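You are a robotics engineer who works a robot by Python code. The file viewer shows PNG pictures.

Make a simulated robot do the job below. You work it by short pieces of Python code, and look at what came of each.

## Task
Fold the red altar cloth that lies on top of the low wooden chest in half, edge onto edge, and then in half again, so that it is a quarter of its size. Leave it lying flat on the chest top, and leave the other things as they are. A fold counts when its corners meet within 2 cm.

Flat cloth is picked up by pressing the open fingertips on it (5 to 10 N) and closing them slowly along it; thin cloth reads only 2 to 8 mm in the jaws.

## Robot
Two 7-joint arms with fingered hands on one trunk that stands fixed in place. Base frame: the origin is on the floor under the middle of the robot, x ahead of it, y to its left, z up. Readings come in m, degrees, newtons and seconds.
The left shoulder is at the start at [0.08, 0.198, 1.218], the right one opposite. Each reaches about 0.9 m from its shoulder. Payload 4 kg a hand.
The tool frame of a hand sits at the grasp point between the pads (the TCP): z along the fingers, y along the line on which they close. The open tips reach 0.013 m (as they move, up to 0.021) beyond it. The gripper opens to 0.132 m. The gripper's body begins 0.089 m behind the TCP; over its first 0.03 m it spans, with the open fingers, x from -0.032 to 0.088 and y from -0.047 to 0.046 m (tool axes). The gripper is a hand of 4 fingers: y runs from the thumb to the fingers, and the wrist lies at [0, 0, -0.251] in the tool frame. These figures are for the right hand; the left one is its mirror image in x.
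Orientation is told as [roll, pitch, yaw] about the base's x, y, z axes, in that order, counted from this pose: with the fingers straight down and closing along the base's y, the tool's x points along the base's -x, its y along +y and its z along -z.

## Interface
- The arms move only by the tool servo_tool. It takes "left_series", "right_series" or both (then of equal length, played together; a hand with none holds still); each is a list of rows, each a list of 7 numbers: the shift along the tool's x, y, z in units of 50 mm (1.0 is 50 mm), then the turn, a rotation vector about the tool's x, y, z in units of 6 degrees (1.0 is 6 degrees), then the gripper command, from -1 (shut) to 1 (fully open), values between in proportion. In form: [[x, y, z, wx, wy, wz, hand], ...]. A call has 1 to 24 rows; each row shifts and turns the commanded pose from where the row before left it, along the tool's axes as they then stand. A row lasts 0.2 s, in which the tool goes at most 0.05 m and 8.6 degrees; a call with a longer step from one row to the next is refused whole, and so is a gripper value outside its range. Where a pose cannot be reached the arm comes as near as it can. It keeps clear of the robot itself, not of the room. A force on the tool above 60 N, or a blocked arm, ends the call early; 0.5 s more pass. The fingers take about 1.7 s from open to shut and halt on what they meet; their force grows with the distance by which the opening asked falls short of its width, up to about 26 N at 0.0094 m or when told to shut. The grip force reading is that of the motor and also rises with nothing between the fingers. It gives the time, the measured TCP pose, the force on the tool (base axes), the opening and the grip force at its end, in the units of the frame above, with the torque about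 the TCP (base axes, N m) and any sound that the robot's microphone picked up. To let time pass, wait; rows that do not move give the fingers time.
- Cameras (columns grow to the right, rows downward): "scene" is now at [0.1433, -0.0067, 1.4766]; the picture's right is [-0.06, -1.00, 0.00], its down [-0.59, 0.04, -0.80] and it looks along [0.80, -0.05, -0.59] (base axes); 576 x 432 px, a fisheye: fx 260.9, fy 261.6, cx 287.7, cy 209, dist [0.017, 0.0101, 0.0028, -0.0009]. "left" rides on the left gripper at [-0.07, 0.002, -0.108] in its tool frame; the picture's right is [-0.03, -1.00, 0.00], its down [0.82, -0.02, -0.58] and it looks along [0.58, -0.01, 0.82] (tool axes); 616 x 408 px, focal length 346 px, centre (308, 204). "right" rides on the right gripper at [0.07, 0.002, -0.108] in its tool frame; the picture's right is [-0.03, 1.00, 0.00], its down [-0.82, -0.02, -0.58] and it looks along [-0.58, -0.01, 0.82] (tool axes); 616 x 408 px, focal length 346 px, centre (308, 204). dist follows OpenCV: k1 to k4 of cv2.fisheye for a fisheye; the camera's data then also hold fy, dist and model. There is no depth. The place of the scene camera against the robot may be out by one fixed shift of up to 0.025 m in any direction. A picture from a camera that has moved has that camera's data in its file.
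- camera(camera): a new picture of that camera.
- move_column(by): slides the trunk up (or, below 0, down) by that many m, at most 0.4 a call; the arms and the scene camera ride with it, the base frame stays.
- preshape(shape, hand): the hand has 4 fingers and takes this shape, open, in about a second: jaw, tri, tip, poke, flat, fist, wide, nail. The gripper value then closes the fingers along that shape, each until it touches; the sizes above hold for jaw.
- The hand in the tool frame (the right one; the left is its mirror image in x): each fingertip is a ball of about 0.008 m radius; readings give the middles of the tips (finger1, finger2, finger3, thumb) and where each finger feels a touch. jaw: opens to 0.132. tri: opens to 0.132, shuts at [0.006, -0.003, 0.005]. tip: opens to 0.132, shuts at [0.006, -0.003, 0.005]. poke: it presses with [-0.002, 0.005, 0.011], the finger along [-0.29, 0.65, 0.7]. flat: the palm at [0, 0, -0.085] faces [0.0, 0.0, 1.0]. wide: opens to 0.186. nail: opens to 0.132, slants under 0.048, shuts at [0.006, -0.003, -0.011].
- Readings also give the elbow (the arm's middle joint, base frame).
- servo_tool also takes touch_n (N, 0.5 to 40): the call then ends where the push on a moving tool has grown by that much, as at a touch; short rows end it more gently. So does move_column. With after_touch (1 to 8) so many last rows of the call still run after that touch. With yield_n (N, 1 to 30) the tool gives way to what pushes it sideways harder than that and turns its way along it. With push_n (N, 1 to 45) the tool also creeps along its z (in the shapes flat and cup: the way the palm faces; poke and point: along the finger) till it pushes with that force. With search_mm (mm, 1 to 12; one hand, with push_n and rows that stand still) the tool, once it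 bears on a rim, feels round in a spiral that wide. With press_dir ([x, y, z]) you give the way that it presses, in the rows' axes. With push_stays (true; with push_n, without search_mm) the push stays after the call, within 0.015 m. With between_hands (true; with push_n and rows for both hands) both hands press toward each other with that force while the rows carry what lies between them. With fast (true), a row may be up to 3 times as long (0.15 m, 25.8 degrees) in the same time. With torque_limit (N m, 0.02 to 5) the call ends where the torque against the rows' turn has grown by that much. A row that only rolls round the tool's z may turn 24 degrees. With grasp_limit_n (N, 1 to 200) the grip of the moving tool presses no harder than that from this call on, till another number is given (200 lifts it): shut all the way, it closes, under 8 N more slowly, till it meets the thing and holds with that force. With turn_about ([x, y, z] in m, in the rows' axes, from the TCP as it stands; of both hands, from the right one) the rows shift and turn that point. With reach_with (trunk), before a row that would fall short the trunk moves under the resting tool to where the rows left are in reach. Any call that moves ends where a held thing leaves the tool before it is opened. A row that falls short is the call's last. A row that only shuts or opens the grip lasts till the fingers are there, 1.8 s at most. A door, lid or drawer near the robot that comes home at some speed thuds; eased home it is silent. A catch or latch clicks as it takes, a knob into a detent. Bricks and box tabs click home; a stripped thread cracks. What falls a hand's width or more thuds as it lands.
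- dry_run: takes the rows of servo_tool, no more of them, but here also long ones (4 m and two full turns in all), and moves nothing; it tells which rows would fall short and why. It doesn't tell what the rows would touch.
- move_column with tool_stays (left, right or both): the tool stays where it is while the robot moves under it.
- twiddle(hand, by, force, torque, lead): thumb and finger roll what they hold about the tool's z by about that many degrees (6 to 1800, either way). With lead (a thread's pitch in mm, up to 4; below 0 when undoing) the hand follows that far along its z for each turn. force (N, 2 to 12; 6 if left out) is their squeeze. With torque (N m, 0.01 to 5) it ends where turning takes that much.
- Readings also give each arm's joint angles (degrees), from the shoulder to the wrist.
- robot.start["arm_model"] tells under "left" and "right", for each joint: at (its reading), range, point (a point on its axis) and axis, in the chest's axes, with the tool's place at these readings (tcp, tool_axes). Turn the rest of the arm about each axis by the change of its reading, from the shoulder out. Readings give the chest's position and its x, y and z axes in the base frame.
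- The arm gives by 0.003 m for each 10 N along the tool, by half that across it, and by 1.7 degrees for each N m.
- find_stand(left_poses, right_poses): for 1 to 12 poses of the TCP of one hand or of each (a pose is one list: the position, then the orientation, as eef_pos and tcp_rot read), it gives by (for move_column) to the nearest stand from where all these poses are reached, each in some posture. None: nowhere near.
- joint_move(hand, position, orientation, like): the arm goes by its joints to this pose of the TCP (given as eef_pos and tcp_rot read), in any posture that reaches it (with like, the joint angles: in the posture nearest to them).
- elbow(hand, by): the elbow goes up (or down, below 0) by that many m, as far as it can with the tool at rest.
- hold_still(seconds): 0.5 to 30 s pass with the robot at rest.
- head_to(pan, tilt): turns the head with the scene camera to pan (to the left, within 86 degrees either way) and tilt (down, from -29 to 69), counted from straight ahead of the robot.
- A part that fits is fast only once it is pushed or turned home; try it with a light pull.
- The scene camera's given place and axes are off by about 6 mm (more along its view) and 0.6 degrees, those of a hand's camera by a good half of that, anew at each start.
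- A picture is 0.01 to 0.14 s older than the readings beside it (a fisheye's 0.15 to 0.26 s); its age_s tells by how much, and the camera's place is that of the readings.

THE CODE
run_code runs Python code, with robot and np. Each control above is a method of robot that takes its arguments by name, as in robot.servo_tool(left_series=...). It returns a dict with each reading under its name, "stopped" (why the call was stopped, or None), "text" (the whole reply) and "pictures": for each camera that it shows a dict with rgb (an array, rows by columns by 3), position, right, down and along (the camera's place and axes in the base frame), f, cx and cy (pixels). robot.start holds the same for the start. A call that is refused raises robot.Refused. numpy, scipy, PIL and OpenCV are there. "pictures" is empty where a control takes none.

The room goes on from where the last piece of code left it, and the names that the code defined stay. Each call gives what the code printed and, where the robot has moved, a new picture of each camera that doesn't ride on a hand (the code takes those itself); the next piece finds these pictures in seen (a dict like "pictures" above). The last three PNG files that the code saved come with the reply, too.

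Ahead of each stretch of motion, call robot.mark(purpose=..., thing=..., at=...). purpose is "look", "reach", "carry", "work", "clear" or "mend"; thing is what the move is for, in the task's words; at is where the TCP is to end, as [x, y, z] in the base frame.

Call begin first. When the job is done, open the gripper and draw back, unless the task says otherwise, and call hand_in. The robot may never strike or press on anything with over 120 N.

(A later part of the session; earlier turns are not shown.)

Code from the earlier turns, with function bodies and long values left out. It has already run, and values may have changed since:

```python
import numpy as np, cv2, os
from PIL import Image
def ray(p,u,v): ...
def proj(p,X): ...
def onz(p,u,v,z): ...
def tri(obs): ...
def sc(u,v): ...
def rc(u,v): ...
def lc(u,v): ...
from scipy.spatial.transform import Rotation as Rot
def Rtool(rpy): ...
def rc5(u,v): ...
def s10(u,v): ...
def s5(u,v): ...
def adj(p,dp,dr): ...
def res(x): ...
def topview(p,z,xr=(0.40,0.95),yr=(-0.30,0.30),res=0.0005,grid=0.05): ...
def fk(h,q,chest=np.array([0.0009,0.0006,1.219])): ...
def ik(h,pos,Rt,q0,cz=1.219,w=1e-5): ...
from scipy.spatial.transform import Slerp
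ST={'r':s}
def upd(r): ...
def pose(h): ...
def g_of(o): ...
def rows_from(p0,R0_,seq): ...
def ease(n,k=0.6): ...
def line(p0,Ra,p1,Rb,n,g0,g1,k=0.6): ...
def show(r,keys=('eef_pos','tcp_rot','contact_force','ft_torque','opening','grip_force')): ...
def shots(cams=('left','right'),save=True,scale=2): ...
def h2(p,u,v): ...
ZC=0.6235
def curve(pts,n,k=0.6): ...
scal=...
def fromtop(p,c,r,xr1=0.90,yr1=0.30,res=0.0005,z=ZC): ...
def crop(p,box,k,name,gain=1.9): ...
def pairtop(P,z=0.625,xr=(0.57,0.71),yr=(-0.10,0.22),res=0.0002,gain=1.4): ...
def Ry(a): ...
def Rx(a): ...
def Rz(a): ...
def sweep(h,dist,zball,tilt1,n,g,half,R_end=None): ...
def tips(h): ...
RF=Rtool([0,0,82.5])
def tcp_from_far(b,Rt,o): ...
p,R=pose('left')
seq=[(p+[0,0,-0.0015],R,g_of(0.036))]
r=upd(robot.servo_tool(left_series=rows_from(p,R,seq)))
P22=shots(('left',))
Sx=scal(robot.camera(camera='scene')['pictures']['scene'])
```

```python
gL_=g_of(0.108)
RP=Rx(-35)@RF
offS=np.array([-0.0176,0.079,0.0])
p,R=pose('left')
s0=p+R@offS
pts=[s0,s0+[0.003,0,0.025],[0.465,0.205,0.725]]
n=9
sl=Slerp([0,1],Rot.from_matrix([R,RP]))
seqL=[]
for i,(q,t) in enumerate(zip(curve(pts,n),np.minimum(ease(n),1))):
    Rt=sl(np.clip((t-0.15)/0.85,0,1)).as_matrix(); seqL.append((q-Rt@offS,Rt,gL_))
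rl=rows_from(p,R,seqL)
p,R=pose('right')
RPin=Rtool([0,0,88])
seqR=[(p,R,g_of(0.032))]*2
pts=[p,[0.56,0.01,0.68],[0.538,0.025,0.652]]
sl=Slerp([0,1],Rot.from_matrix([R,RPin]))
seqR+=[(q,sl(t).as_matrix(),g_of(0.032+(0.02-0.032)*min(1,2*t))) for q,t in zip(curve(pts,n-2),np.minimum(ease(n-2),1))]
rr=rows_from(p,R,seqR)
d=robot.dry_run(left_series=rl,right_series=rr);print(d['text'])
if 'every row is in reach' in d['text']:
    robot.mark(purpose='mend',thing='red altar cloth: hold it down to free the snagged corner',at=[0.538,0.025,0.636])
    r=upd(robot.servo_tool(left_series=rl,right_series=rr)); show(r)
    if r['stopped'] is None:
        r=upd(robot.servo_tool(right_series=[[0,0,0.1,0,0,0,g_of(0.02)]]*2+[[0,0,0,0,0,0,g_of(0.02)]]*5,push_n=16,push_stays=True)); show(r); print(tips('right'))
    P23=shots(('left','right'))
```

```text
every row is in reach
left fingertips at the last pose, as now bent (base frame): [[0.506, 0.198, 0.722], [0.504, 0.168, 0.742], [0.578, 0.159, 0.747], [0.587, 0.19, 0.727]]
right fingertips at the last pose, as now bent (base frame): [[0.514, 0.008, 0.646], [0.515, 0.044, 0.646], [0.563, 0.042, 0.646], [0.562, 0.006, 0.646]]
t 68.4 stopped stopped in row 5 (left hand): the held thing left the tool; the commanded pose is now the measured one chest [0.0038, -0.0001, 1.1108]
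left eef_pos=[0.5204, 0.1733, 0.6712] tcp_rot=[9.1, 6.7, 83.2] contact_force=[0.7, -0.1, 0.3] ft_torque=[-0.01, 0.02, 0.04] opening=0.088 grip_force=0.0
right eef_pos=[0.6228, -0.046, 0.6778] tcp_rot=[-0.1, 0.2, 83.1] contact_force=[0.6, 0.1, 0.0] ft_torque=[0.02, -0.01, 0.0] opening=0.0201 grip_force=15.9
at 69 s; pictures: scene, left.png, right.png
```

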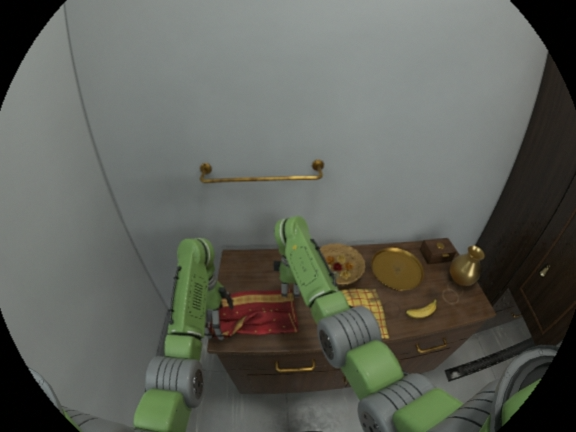

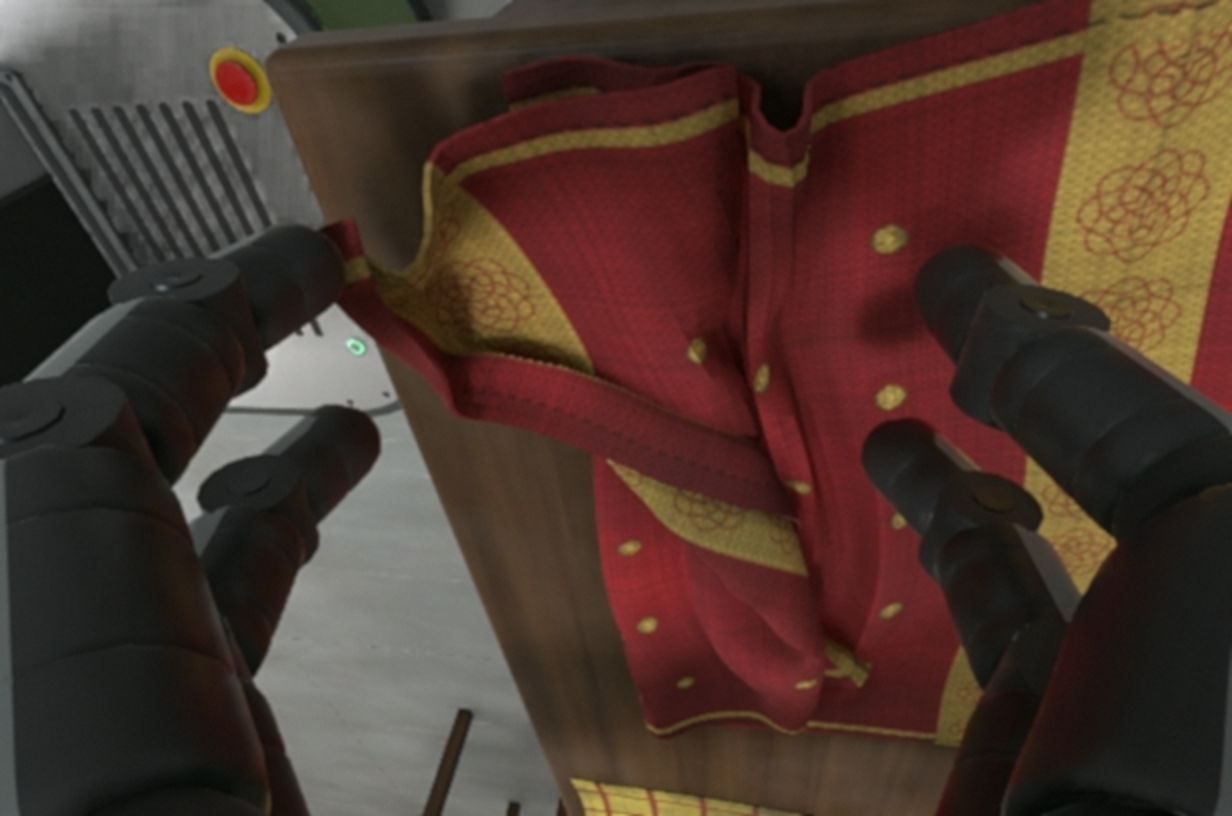

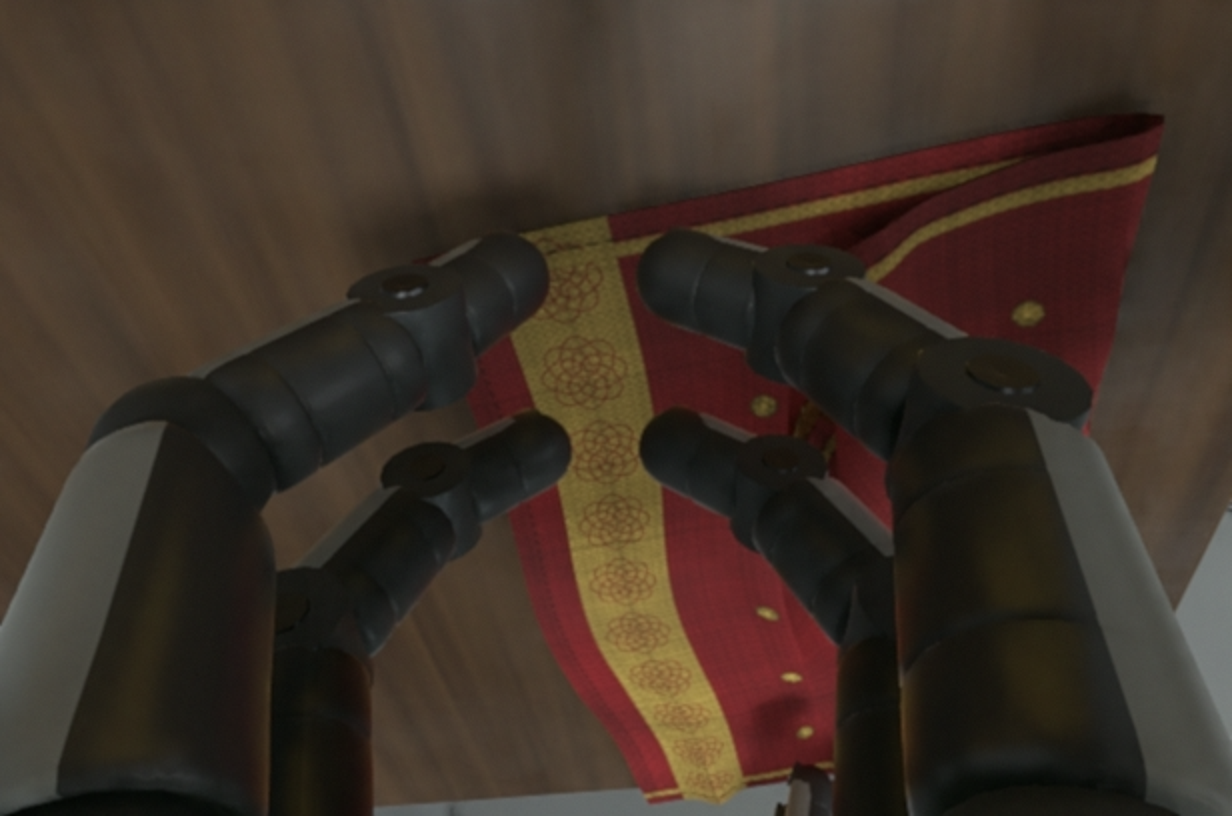

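```python
print(ST['r']['left_fingertips'])
gL_=g_of(0.10)
offS=np.array([-0.018,0.060,0.005])
p,R=pose('left')
s0=p+R@offS
n=8
sl=Slerp([0,1],Rot.from_matrix([R,RP]))
seqL=[]
for t in np.minimum(ease(n),1):
    Rt=sl(t).as_matrix(); q=s0+(np.array([0.47,0.205,0.725])-s0)*t; seqL.append((q-Rt@offS,Rt,gL_))
rl=rows_from(p,R,seqL)
p,R=pose('right')
pts=[p,[0.56,0.01,0.68],[0.535,0.025,0.652]]
sl=Slerp([0,1],Rot.from_matrix([R,RPin]))
seqR=[(q,sl(t).as_matrix(),g_of(0.02)) for q,t in zip(curve(pts,n),np.minimum(ease(n),1))]
rr=rows_from(p,R,seqR)
d=robot.dry_run(left_series=rl,right_series=rr);print(d['text'])
if 'every row is in reach' in d['text']:
    r=upd(robot.servo_tool(left_series=rl,right_series=rr)); show(r)
    if r['stopped'] is None:
        r=upd(robot.servo_tool(right_series=[[0,0,0.1,0,0,0,g_of(0.02)]]*2+[[0,0,0,0,0,0,g_of(0.02)]]*5,push_n=16,push_stays=True)); show(r); print(tips('right'))
    P23=shots(('left','right'))
```

```text
[[-0.0185, 0.0533, 0.005], [0.0173, 0.0544, 0.0054], [0.0179, -0.0539, 0.0062], [-0.0189, -0.0542, 0.0054]]
every row is in reach
left fingertips at the last pose, as now bent (base frame): [[0.466, 0.206, 0.726], [0.461, 0.177, 0.746], [0.584, 0.163, 0.755], [0.589, 0.194, 0.734]]
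right fingertips at the last pose, as now bent (base frame): [[0.518, 0.008, 0.648], [0.519, 0.044, 0.647], [0.55, 0.043, 0.648], [0.55, 0.007, 0.647]]
t 71.0 stopped None chest [0.0028, 0.0017, 1.1144]
left eef_pos=[0.5236, 0.187, 0.7443] tcp_rot=[-5.2, 34.7, 80.6] contact_force=[-0.1, 0.1, -0.3] ft_torque=[0.01, 0.01, 0.01] opening=0.099 grip_force=0.0
right eef_pos=[0.5342, 0.0259, 0.6505] tcp_rot=[-0.3, 0.0, 87.9] contact_force=[-0.4, 0.2, -0.4] ft_torque=[-0.03, 0.01, -0.04] opening=0.019 grip_force=0.1
t 72.9 stopped None chest [0.002, 0.001, 1.116]
left eef_pos=[0.5236, 0.1863, 0.7454] tcp_rot=[-5.3, 34.6, 80.7] contact_force=[-1.3, -1.0, 0.0] ft_torque=[0.01, 0.02, -0.01] opening=0.099 grip_force=0.0
right eef_pos=[0.5364, 0.0281, 0.6359] tcp_rot=[-0.9, -0.2, 87.9] contact_force=[-2.3, -3.8, 16.5] ft_torque=[-0.05, -0.15, -0.03] opening=0.0205 grip_force=0.1
[[0.5177 0.0114 0.6308]
 [0.5186 0.0465 0.6311]
 [0.5539 0.0455 0.6313]
 [0.5521 0.0105 0.6311]]
at 73 s; pictures: scene, left.png, right.png
```

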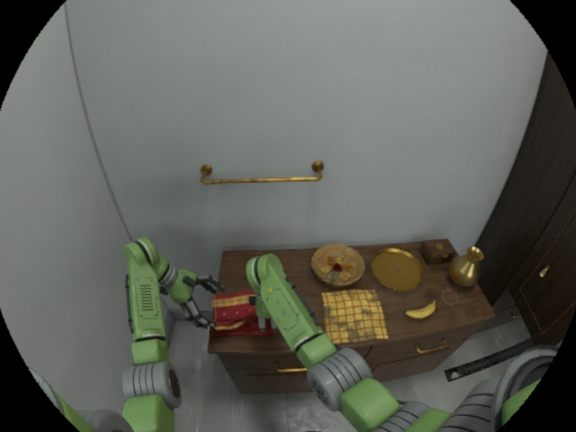

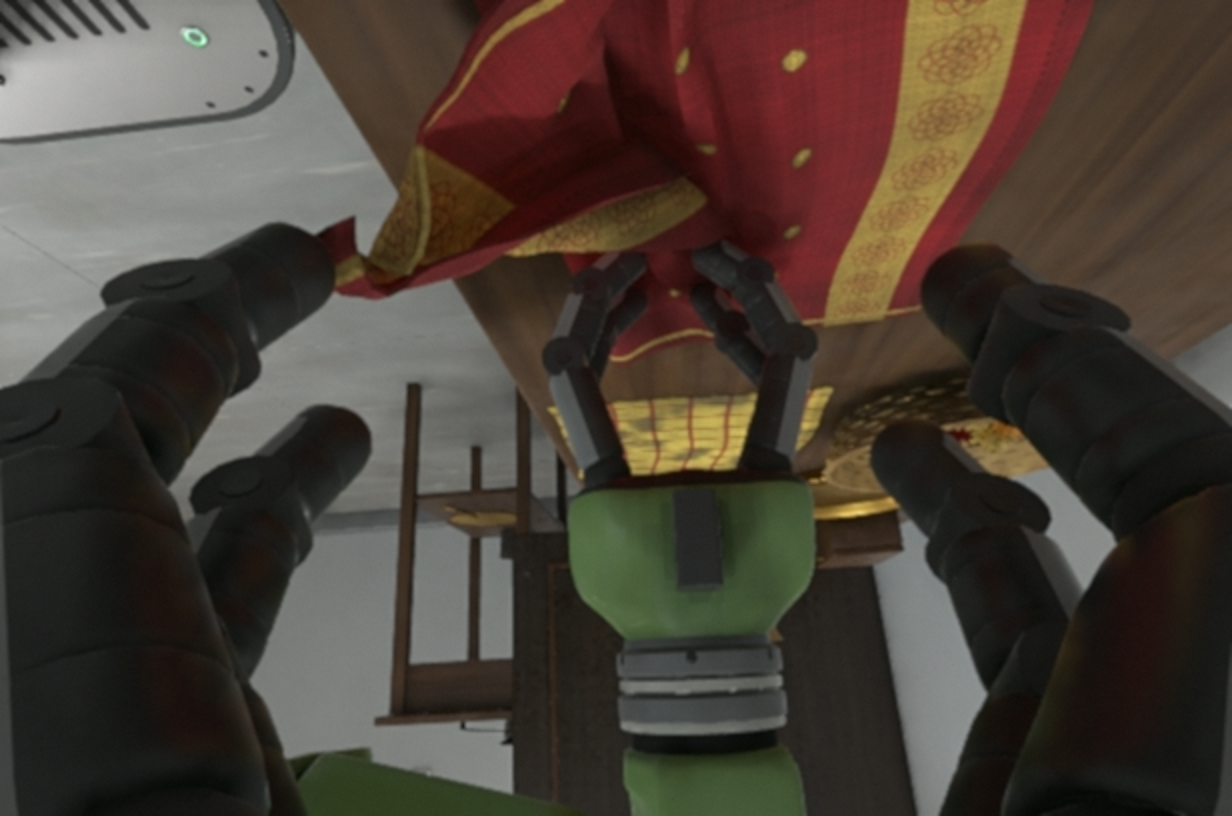

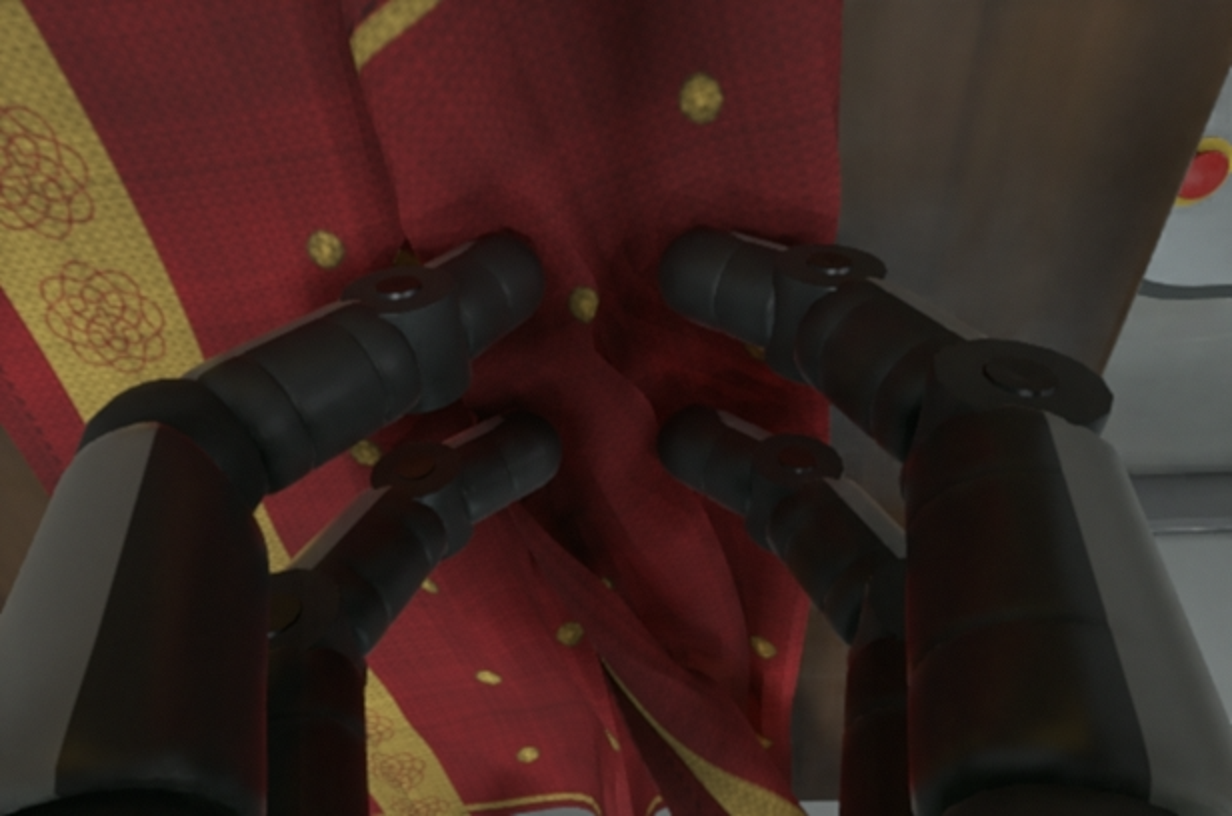

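```python
p,R=pose('left')
dv=np.array([-0.15,0.66,0.74]);dv/=np.linalg.norm(dv)
seq=[(p+dv*d,R,gL_) for d in np.arange(0.005,0.0651,0.005)]
robot.mark(purpose='mend',thing='corner of the red altar cloth snagged on the left fingertip',at=seq[-1][0].tolist())
r=upd(robot.servo_tool(left_series=rows_from(p,R,seq),touch_n=9)); show(r,('eef_pos','tcp_rot','contact_force','opening','grip_force','fingertips'))
P24=shots(('left','right'))
```

```text
t 75.8 stopped stopped in row 12 (left hand): the force on the tool changed by as much as was asked; the commanded pose now lies on the row's line, as far along as the tool got chest [0.0019, 0.0015, 1.116]
left eef_pos=[0.5163, 0.2213, 0.7821] tcp_rot=[-5.8, 34.8, 80.6] contact_force=[0.7, -1.0, -0.6] opening=0.1016 grip_force=0.0 fingertips=[[-0.0175, 0.0587, 0.0057], [0.018, 0.0583, 0.0045], [0.0179, -0.0581, 0.0057], [-0.0192, -0.0576, 0.0051]]
right eef_pos=[0.5372, 0.03, 0.6358] tcp_rot=[-1.1, -0.3, 88.1] contact_force=[-2.2, 2.6, 16.2] opening=0.0206 grip_force=0.0 fingertips=[[0.0174, 0.0182, 0.0048], [-0.0177, 0.0185, 0.0046], [-0.0183, -0.0188, 0.0048], [0.0182, -0.0189, 0.0041]]
at 76 s; pictures: scene, left.png, right.png
```

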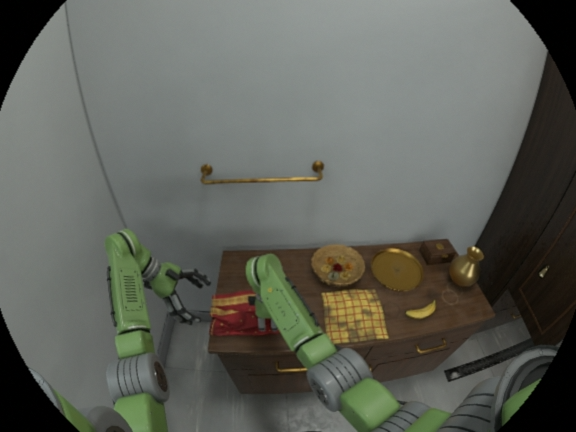

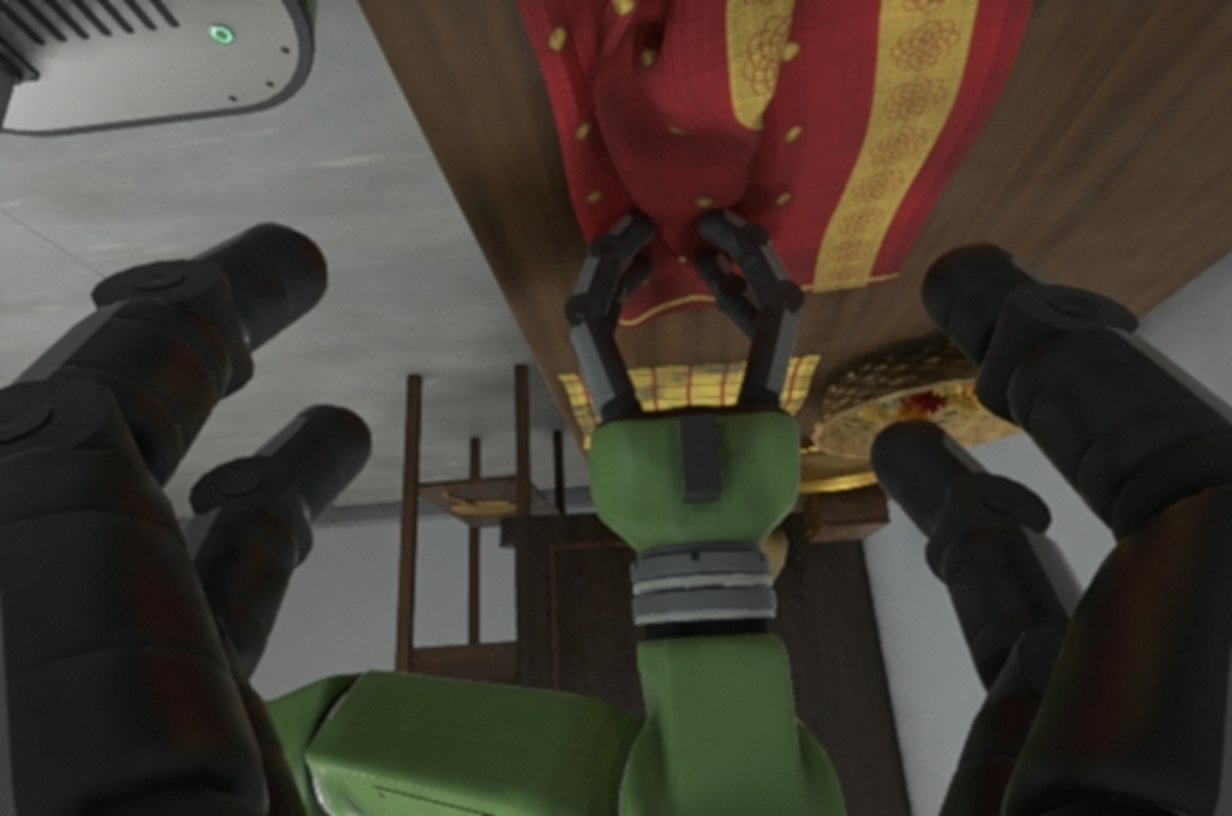

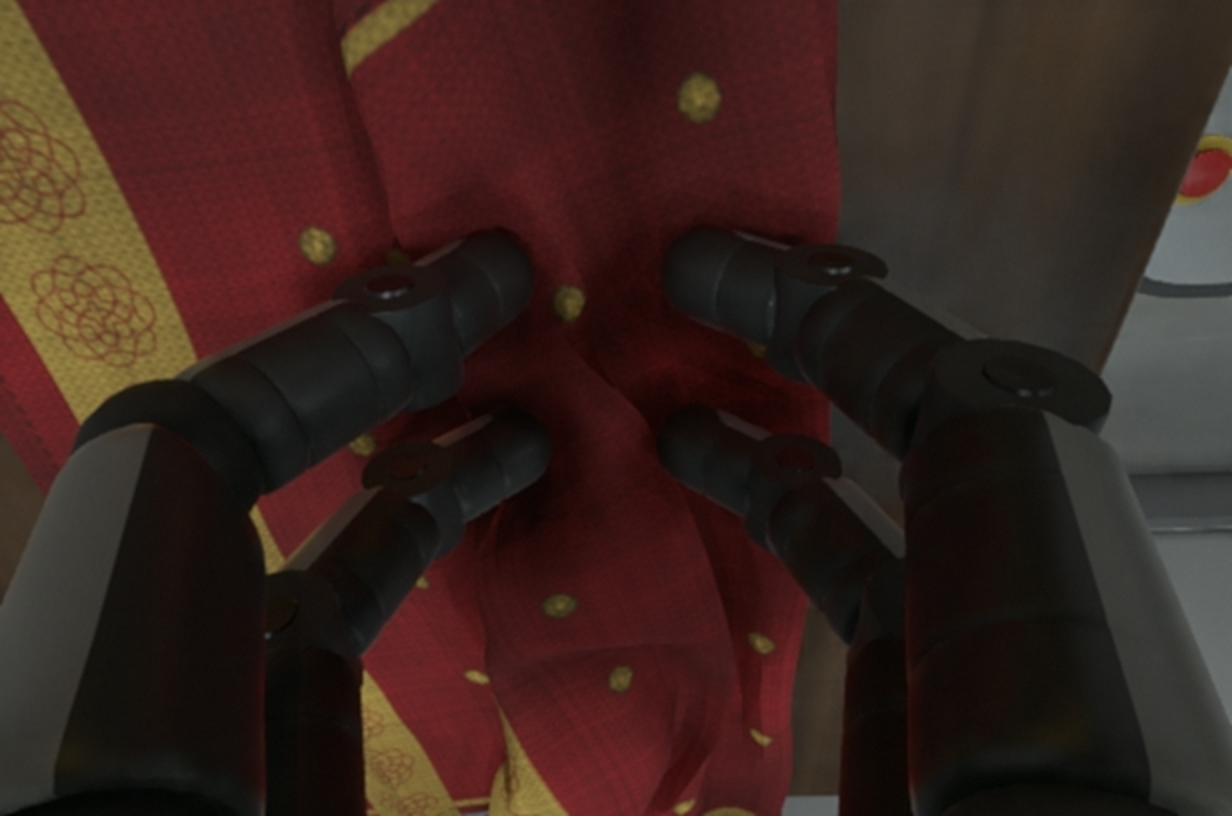

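```python
Sx=scal(robot.camera(camera='scene')['pictures']['scene'])
Image.fromarray(topview(Sx,ZC,xr=(0.42,0.72),yr=(-0.14,0.26),res=0.0003,grid=0.02)).save('topS.png')
A=P24['left']
print('FR',onz(*h2(A,900,278),ZC))
for uv in [(1030,10),(1000,100),(950,180)]: print(onz(*h2(A,*uv),ZC))
```

```text
FR [ 0.6788 -0.0485  0.6235]
[0.6688 0.1422 0.6235]
[0.677  0.098  0.6235]
[0.675  0.0463 0.6235]
at 76 s; pictures: topS.png
```

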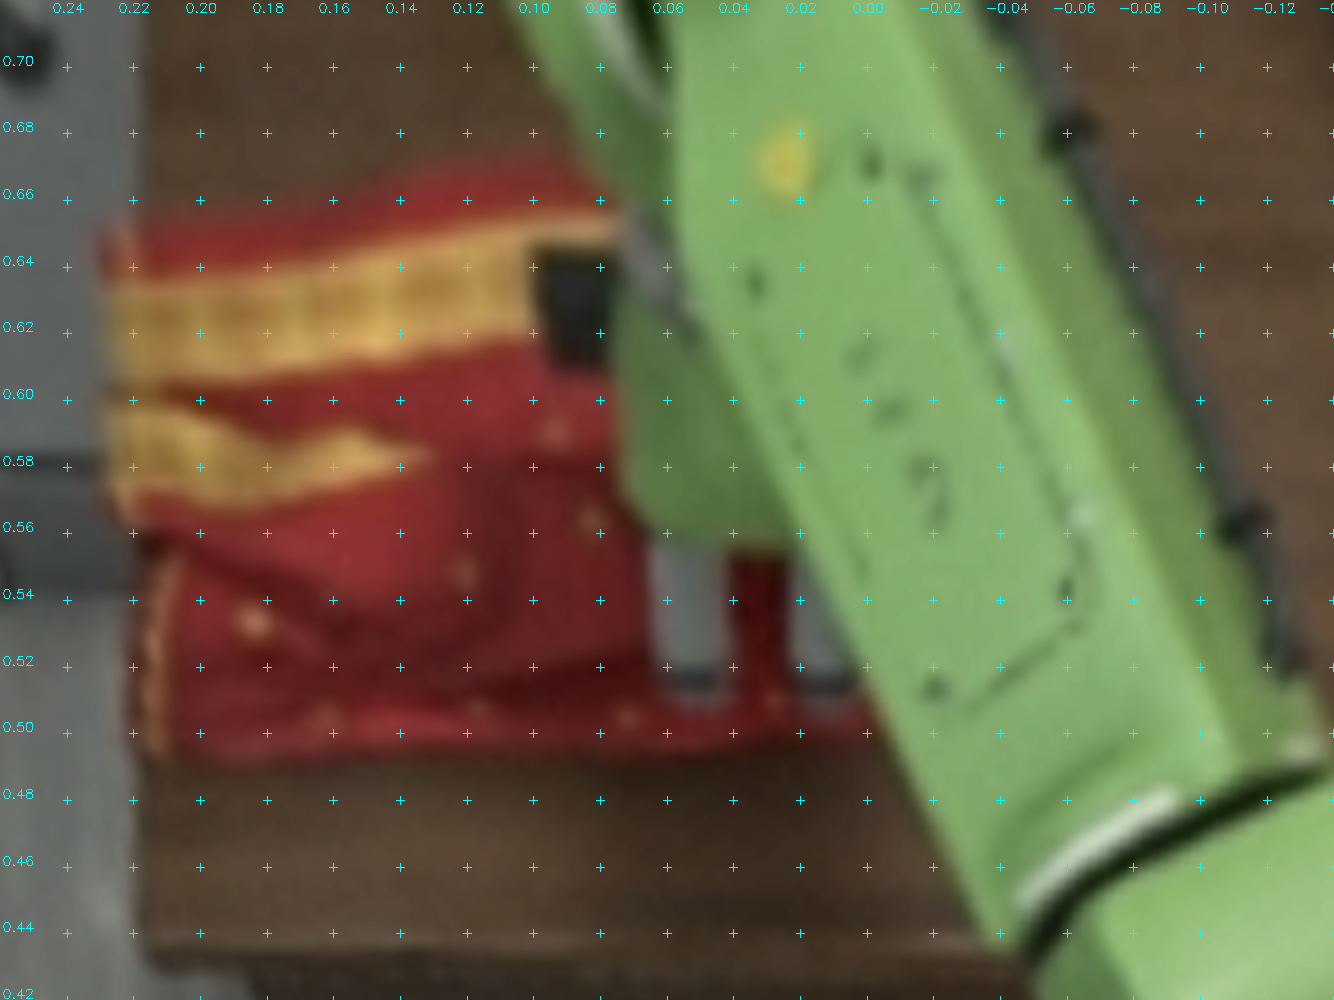

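```python
RF2=Rtool([0,0,96]); g30=g_of(0.030)
n=12
p,R=pose('left')
seqL=line(p,R,np.array([0.628,0.190,0.682]),RF2,n,gL_,g30)
rl=rows_from(p,R,seqL)
p,R=pose('right')
pts=[p,p+[0.002,0,0.03],[0.59,0.0,0.685],[0.645,-0.022,0.68]]
sl=Slerp([0,1],Rot.from_matrix([R,RF2]))
gs=[g_of(0.02)]*3+[g_of(0.025)]+[g30]*(n-4)
seqR=[(q,sl(np.clip((t-0.2)/0.8,0,1)).as_matrix(),g) for q,t,g in zip(curve(pts,n,0.3),np.minimum(ease(n),1),gs)]
rr=rows_from(p,R,seqR)
d=robot.dry_run(left_series=rl,right_series=rr);print(d['text'])
if 'every row is in reach' in d['text']:
    robot.mark(purpose='reach',thing='far corners of the red altar cloth',at=[0.63,0.19,0.635])
    r=upd(robot.servo_tool(left_series=rl,right_series=rr)); show(r)
    P25=shots(('left','right'))
    pairtop(P25,z=0.623,xr=(0.56,0.70),yr=(-0.07,0.25)).save('t.png')
```

```text
every row is in reach
left fingertips at the last pose, as now bent (base frame): [[0.568, 0.201, 0.675], [0.573, 0.166, 0.675], [0.688, 0.178, 0.673], [0.685, 0.214, 0.675]]
right fingertips at the last pose, as now bent (base frame): [[0.627, -0.045, 0.665], [0.624, -0.009, 0.665], [0.66, -0.005, 0.665], [0.664, -0.041, 0.665]]
t 78.7 stopped None chest [0.004, 0.001, 1.1146]
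left eef_pos=[0.6296, 0.1909, 0.6796] tcp_rot=[0.5, -0.5, 95.8] contact_force=[-0.1, 1.4, 0.3] ft_torque=[-0.01, -0.03, 0.01] opening=0.0307 grip_force=5.2
right eef_pos=[0.6438, -0.0254, 0.6715] tcp_rot=[1.1, 0.3, 95.7] contact_force=[-0.3, -0.4, 0.8] ft_torque=[-0.01, 0.0, 0.0] opening=0.0291 grip_force=0.1
at 79 s; pictures: scene, left.png, right.png, t.png
```

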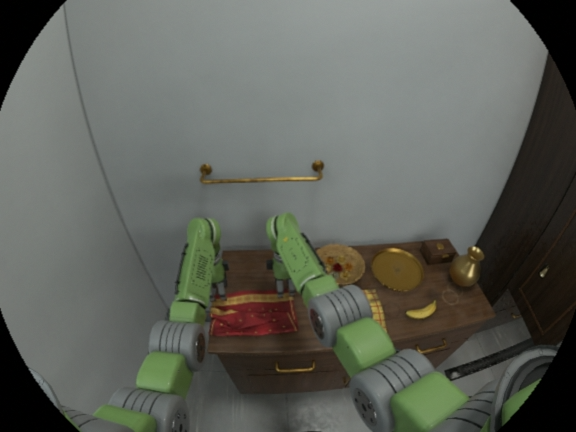

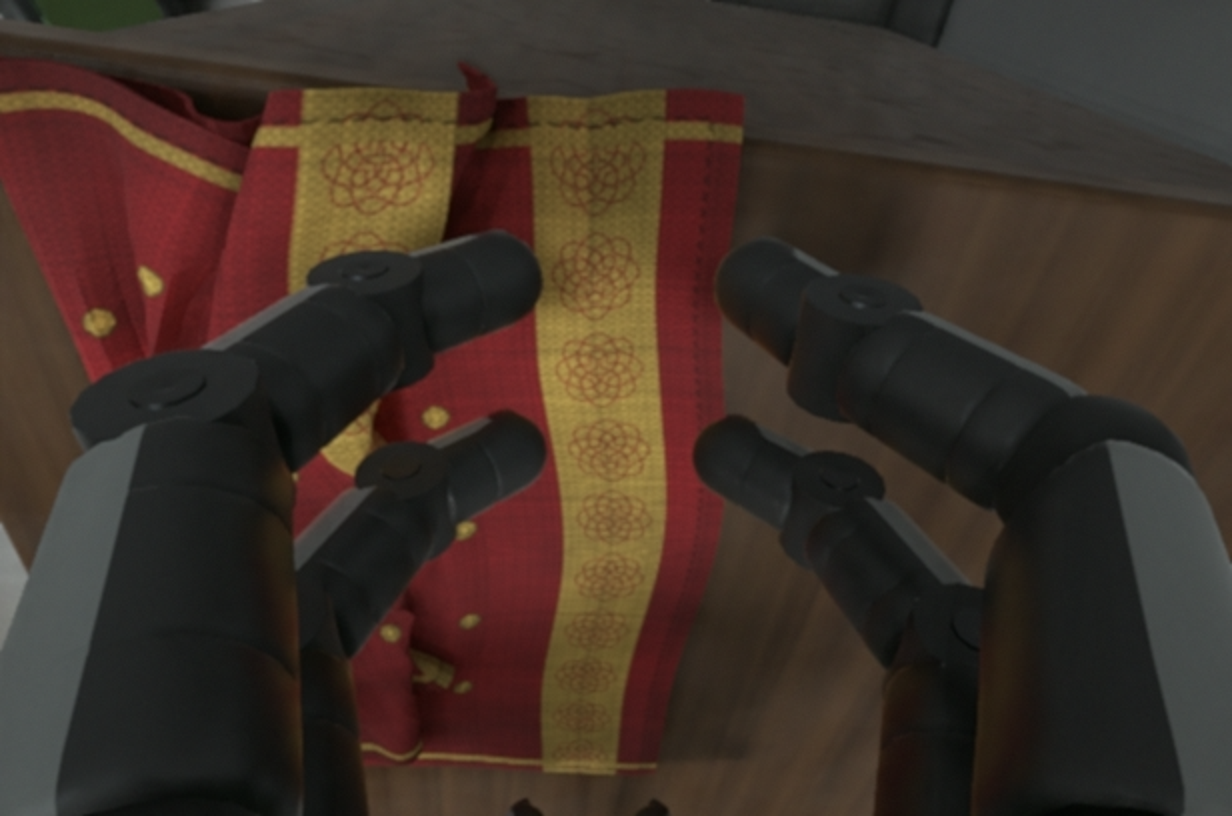

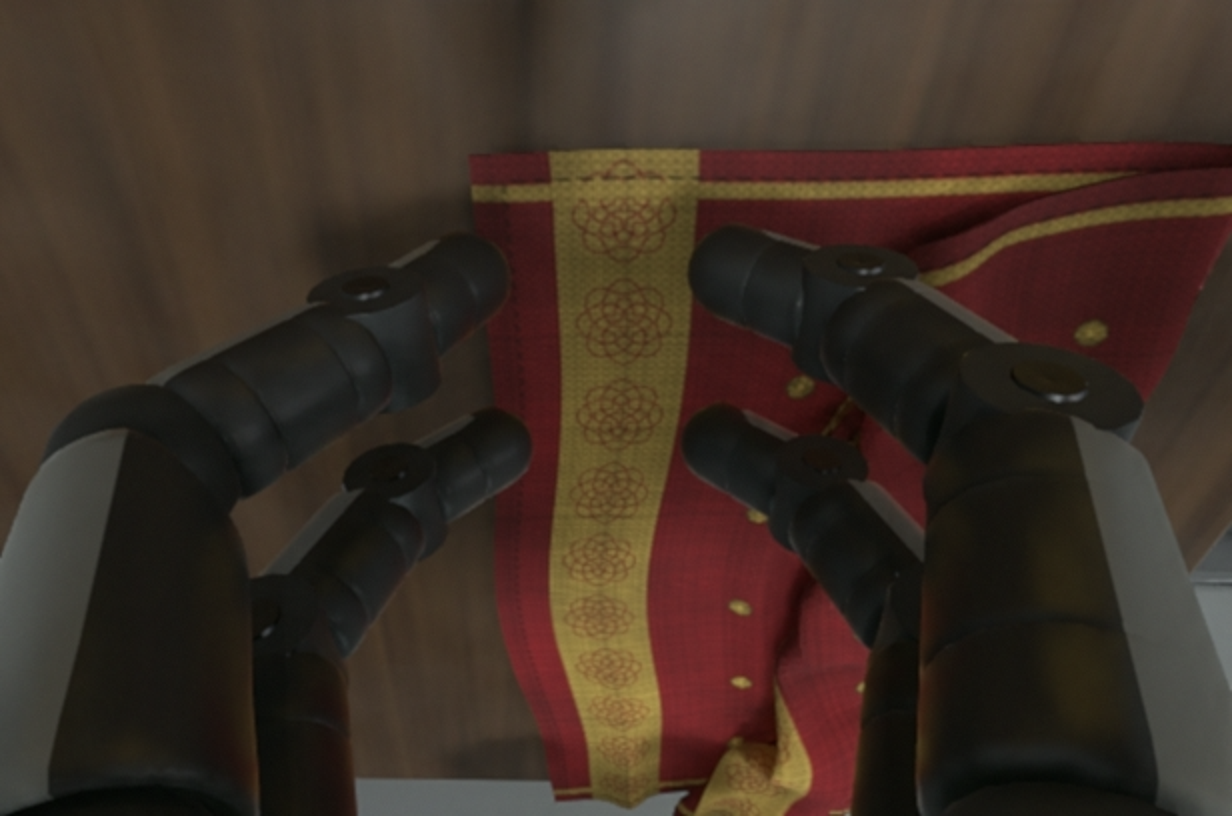

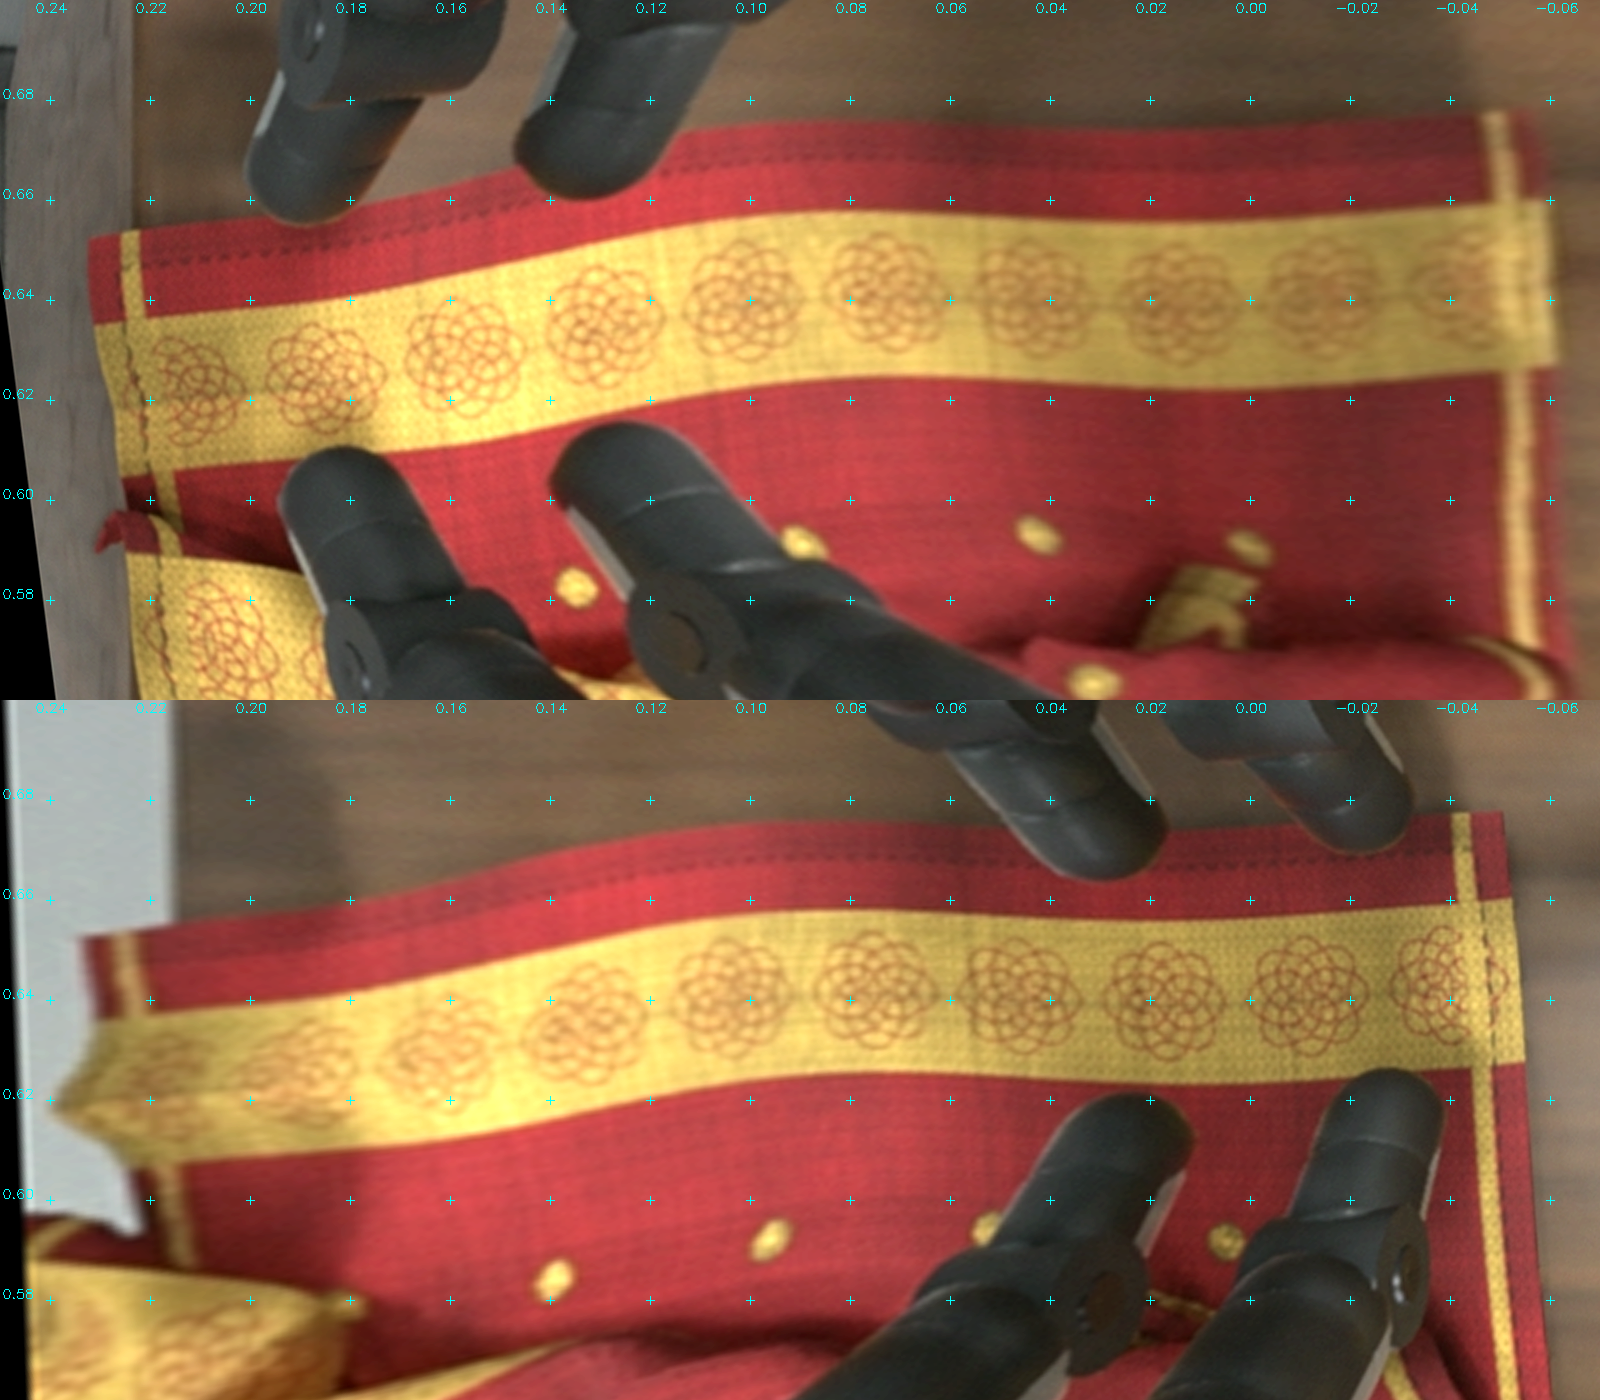

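```python
path=[(0.635,0.70),(0.64,0.80),(0.65,0.88),(0.67,0.965),(0.62,0.91),(0.57,0.865),(0.52,0.815),(0.475,0.77),(0.52,0.72),(0.57,0.68),(0.62,0.64)]
for cz in [1.11,1.15,1.18,1.20,1.22]:
  for tilt in [0,-12]:
    print('cz',cz,'tilt',tilt)
    for h,y in [('left',0.155),('right',-0.056)]:
        q=np.array(ST['r'][h+'_joint angles']);out=[]
        for x,z in path:
            q,e=ik(h,np.array([x,y,z]),Ry(tilt)@Rtool([0,0,90]),q,cz); out.append('%.3f/%d'%(e,q[5]))
        print('  ',h,*out)
```

```text
cz 1.11 tilt 0
   left 0.000/128 0.000/143 0.000/150 0.000/154 0.000/157 0.000/158 0.000/156 0.000/152 0.000/140 0.000/128 0.000/114
   right 0.000/120 0.000/133 0.000/140 0.000/144 0.000/148 0.000/150 0.000/148 0.000/144 0.000/133 0.000/121 0.000/107
cz 1.11 tilt -12
   left 0.000/120 0.000/137 0.000/147 0.000/152 0.000/155 0.000/155 0.000/153 0.000/148 0.000/134 0.000/122 0.000/108
   right 0.000/115 0.000/130 0.000/139 0.000/145 0.000/148 0.000/149 0.000/146 0.000/142 0.000/129 0.000/118 0.000/104
cz 1.15 tilt 0
   left 0.000/120 0.000/137 0.000/146 0.000/150 0.000/154 0.000/155 0.000/152 0.000/148 0.000/135 0.000/122 0.000/106
   right 0.000/112 0.000/128 0.000/136 0.000/141 0.000/145 0.000/146 0.000/144 0.000/140 0.000/128 0.000/116 0.000/100
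cz 1.15 tilt -12
   left 0.000/112 0.000/130 0.000/141 0.000/148 0.000/150 0.000/150 0.000/146 0.000/140 0.000/126 0.000/114 0.000/101
   right 0.000/108 0.000/124 0.000/134 0.000/141 0.000/143 0.000/144 0.000/140 0.000/135 0.000/122 0.000/111 0.000/97
cz 1.18 tilt 0
   left 0.000/113 0.000/131 0.000/142 0.000/147 0.000/150 0.000/151 0.000/148 0.000/143 0.000/130 0.000/117 0.000/100
   right 0.000/106 0.000/123 0.000/132 0.000/137 0.000/141 0.000/142 0.000/140 0.000/136 0.000/123 0.000/111 0.000/93
cz 1.18 tilt -12
   left 0.000/106 0.000/124 0.000/136 0.000/144 0.000/146 0.000/145 0.000/140 0.000/133 0.000/120 0.000/108 0.000/94
   right 0.000/102 0.000/119 0.000/130 0.000/137 0.000/139 0.000/139 0.000/135 0.000/129 0.000/117 0.000/105 0.000/91
cz 1.2 tilt 0
   left 0.000/108 0.000/128 0.000/138 0.000/145 0.000/148 0.000/148 0.000/145 0.000/140 0.000/126 0.000/113 0.000/94
   right 0.000/101 0.000/120 0.000/129 0.000/135 0.000/139 0.000/140 0.000/137 0.000/132 0.000/120 0.000/107 0.000/87
cz 1.2 tilt -12
   left 0.000/102 0.000/121 0.000/133 0.000/142 0.000/142 0.000/141 0.000/136 0.000/129 0.000/116 0.000/104 0.000/90
   right 0.000/98 0.000/116 0.000/127 0.000/135 0.000/136 0.000/136 0.000/131 0.000/125 0.000/113 0.000/101 0.000/86
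cz 1.22 tilt 0
   left 0.000/103 0.000/124 0.000/135 0.000/142 0.000/145 0.000/145 0.000/142 0.000/136 0.000/122 0.000/109 0.000/88
   right 0.000/96 0.000/116 0.000/126 0.000/133 0.000/136 0.000/137 0.000/134 0.000/129 0.000/116 0.000/103 0.001/78
cz 1.22 tilt -12
   left 0.000/97 0.000/117 0.000/129 0.000/139 0.000/139 0.000/137 0.000/132 0.000/124 0.000/112 0.000/100 0.000/85
   right 0.000/93 0.000/112 0.000/124 0.000/132 0.000/133 0.000/132 0.000/127 0.000/121 0.000/109 0.000/97 0.000/81
at 79 s; pictures: none, as the robot has not moved
```

```python
RF2=Rtool([0,0,95.5])
gL=np.array([0.627,0.189,0.641]); gR=np.array([0.6455,-0.021,0.641])
rl=rows_from(*pose('left'),line(*pose('left'),gL,RF2,5,g30,g30))
rr=rows_from(*pose('right'),line(*pose('right'),gR,RF2,5,g30,g30))
robot.mark(purpose='reach',thing='far corners of the red altar cloth',at=[0.627,0.189,0.634])
r=upd(robot.servo_tool(left_series=rl,right_series=rr)); show(r); print(tips('left'),tips('right'))
if r['stopped'] is None:
    rows=[[0,0,0,0,0,0,g30]]*2+[[0,0,0,0,0,0,float(g)] for g in np.linspace(g30,-1,9)[1:]]+[[0,0,0,0,0,0,-1]]
    r=upd(robot.servo_tool(left_series=rows,right_series=rows,push_n=7,grasp_limit_n=15)); show(r,('eef_pos','tcp_rot','contact_force','opening','grip_force','fingertips'))
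P26=shots()
```

```text
t 80.3 stopped None chest [0.0054, 0.0005, 1.1088]
left eef_pos=[0.6272, 0.1874, 0.6406] tcp_rot=[0.2, 0.2, 95.8] contact_force=[-0.9, -1.0, 0.4] ft_torque=[0.0, 0.0, 0.0] opening=0.0292 grip_force=0.0
right eef_pos=[0.6461, -0.021, 0.6393] tcp_rot=[0.1, 0.0, 95.7] contact_force=[-0.2, -0.4, 0.1] ft_torque=[0.0, 0.0, -0.01] opening=0.0291 grip_force=0.1
[[0.6024 0.2032 0.6364]
 [0.6065 0.1664 0.636 ]
 [0.6518 0.1726 0.6356]
 [0.6484 0.2085 0.6355]] [[ 0.6249 -0.0403  0.6337]
 [ 0.6213 -0.0053  0.6341]
 [ 0.6675 -0.0009  0.6329]
 [ 0.671  -0.0368  0.6347]]
t 84.9 stopped None chest [0.0018, 0.0003, 1.109]
left eef_pos=[0.6279, 0.1875, 0.6317] tcp_rot=[-0.3, 0.1, 95.8] contact_force=[0.2, 1.8, 8.1] opening=0.0074 grip_force=14.7 fingertips=[[-0.0179, 0.0031, 0.0019], [0.0182, 0.0057, 0.0027], [0.0179, -0.0063, 0.0023], [-0.0171, -0.0071, 0.003]]
right eef_pos=[0.645, -0.0203, 0.6334] tcp_rot=[-0.2, 0.1, 95.6] contact_force=[0.8, -0.7, 6.1] opening=0.0089 grip_force=15.0 fingertips=[[0.0179, 0.0072, 0.0025], [-0.0177, 0.0073, 0.0036], [-0.0178, -0.0086, 0.0027], [0.0178, -0.0095, 0.0041]]
at 85 s; pictures: scene, left.png, right.png
```

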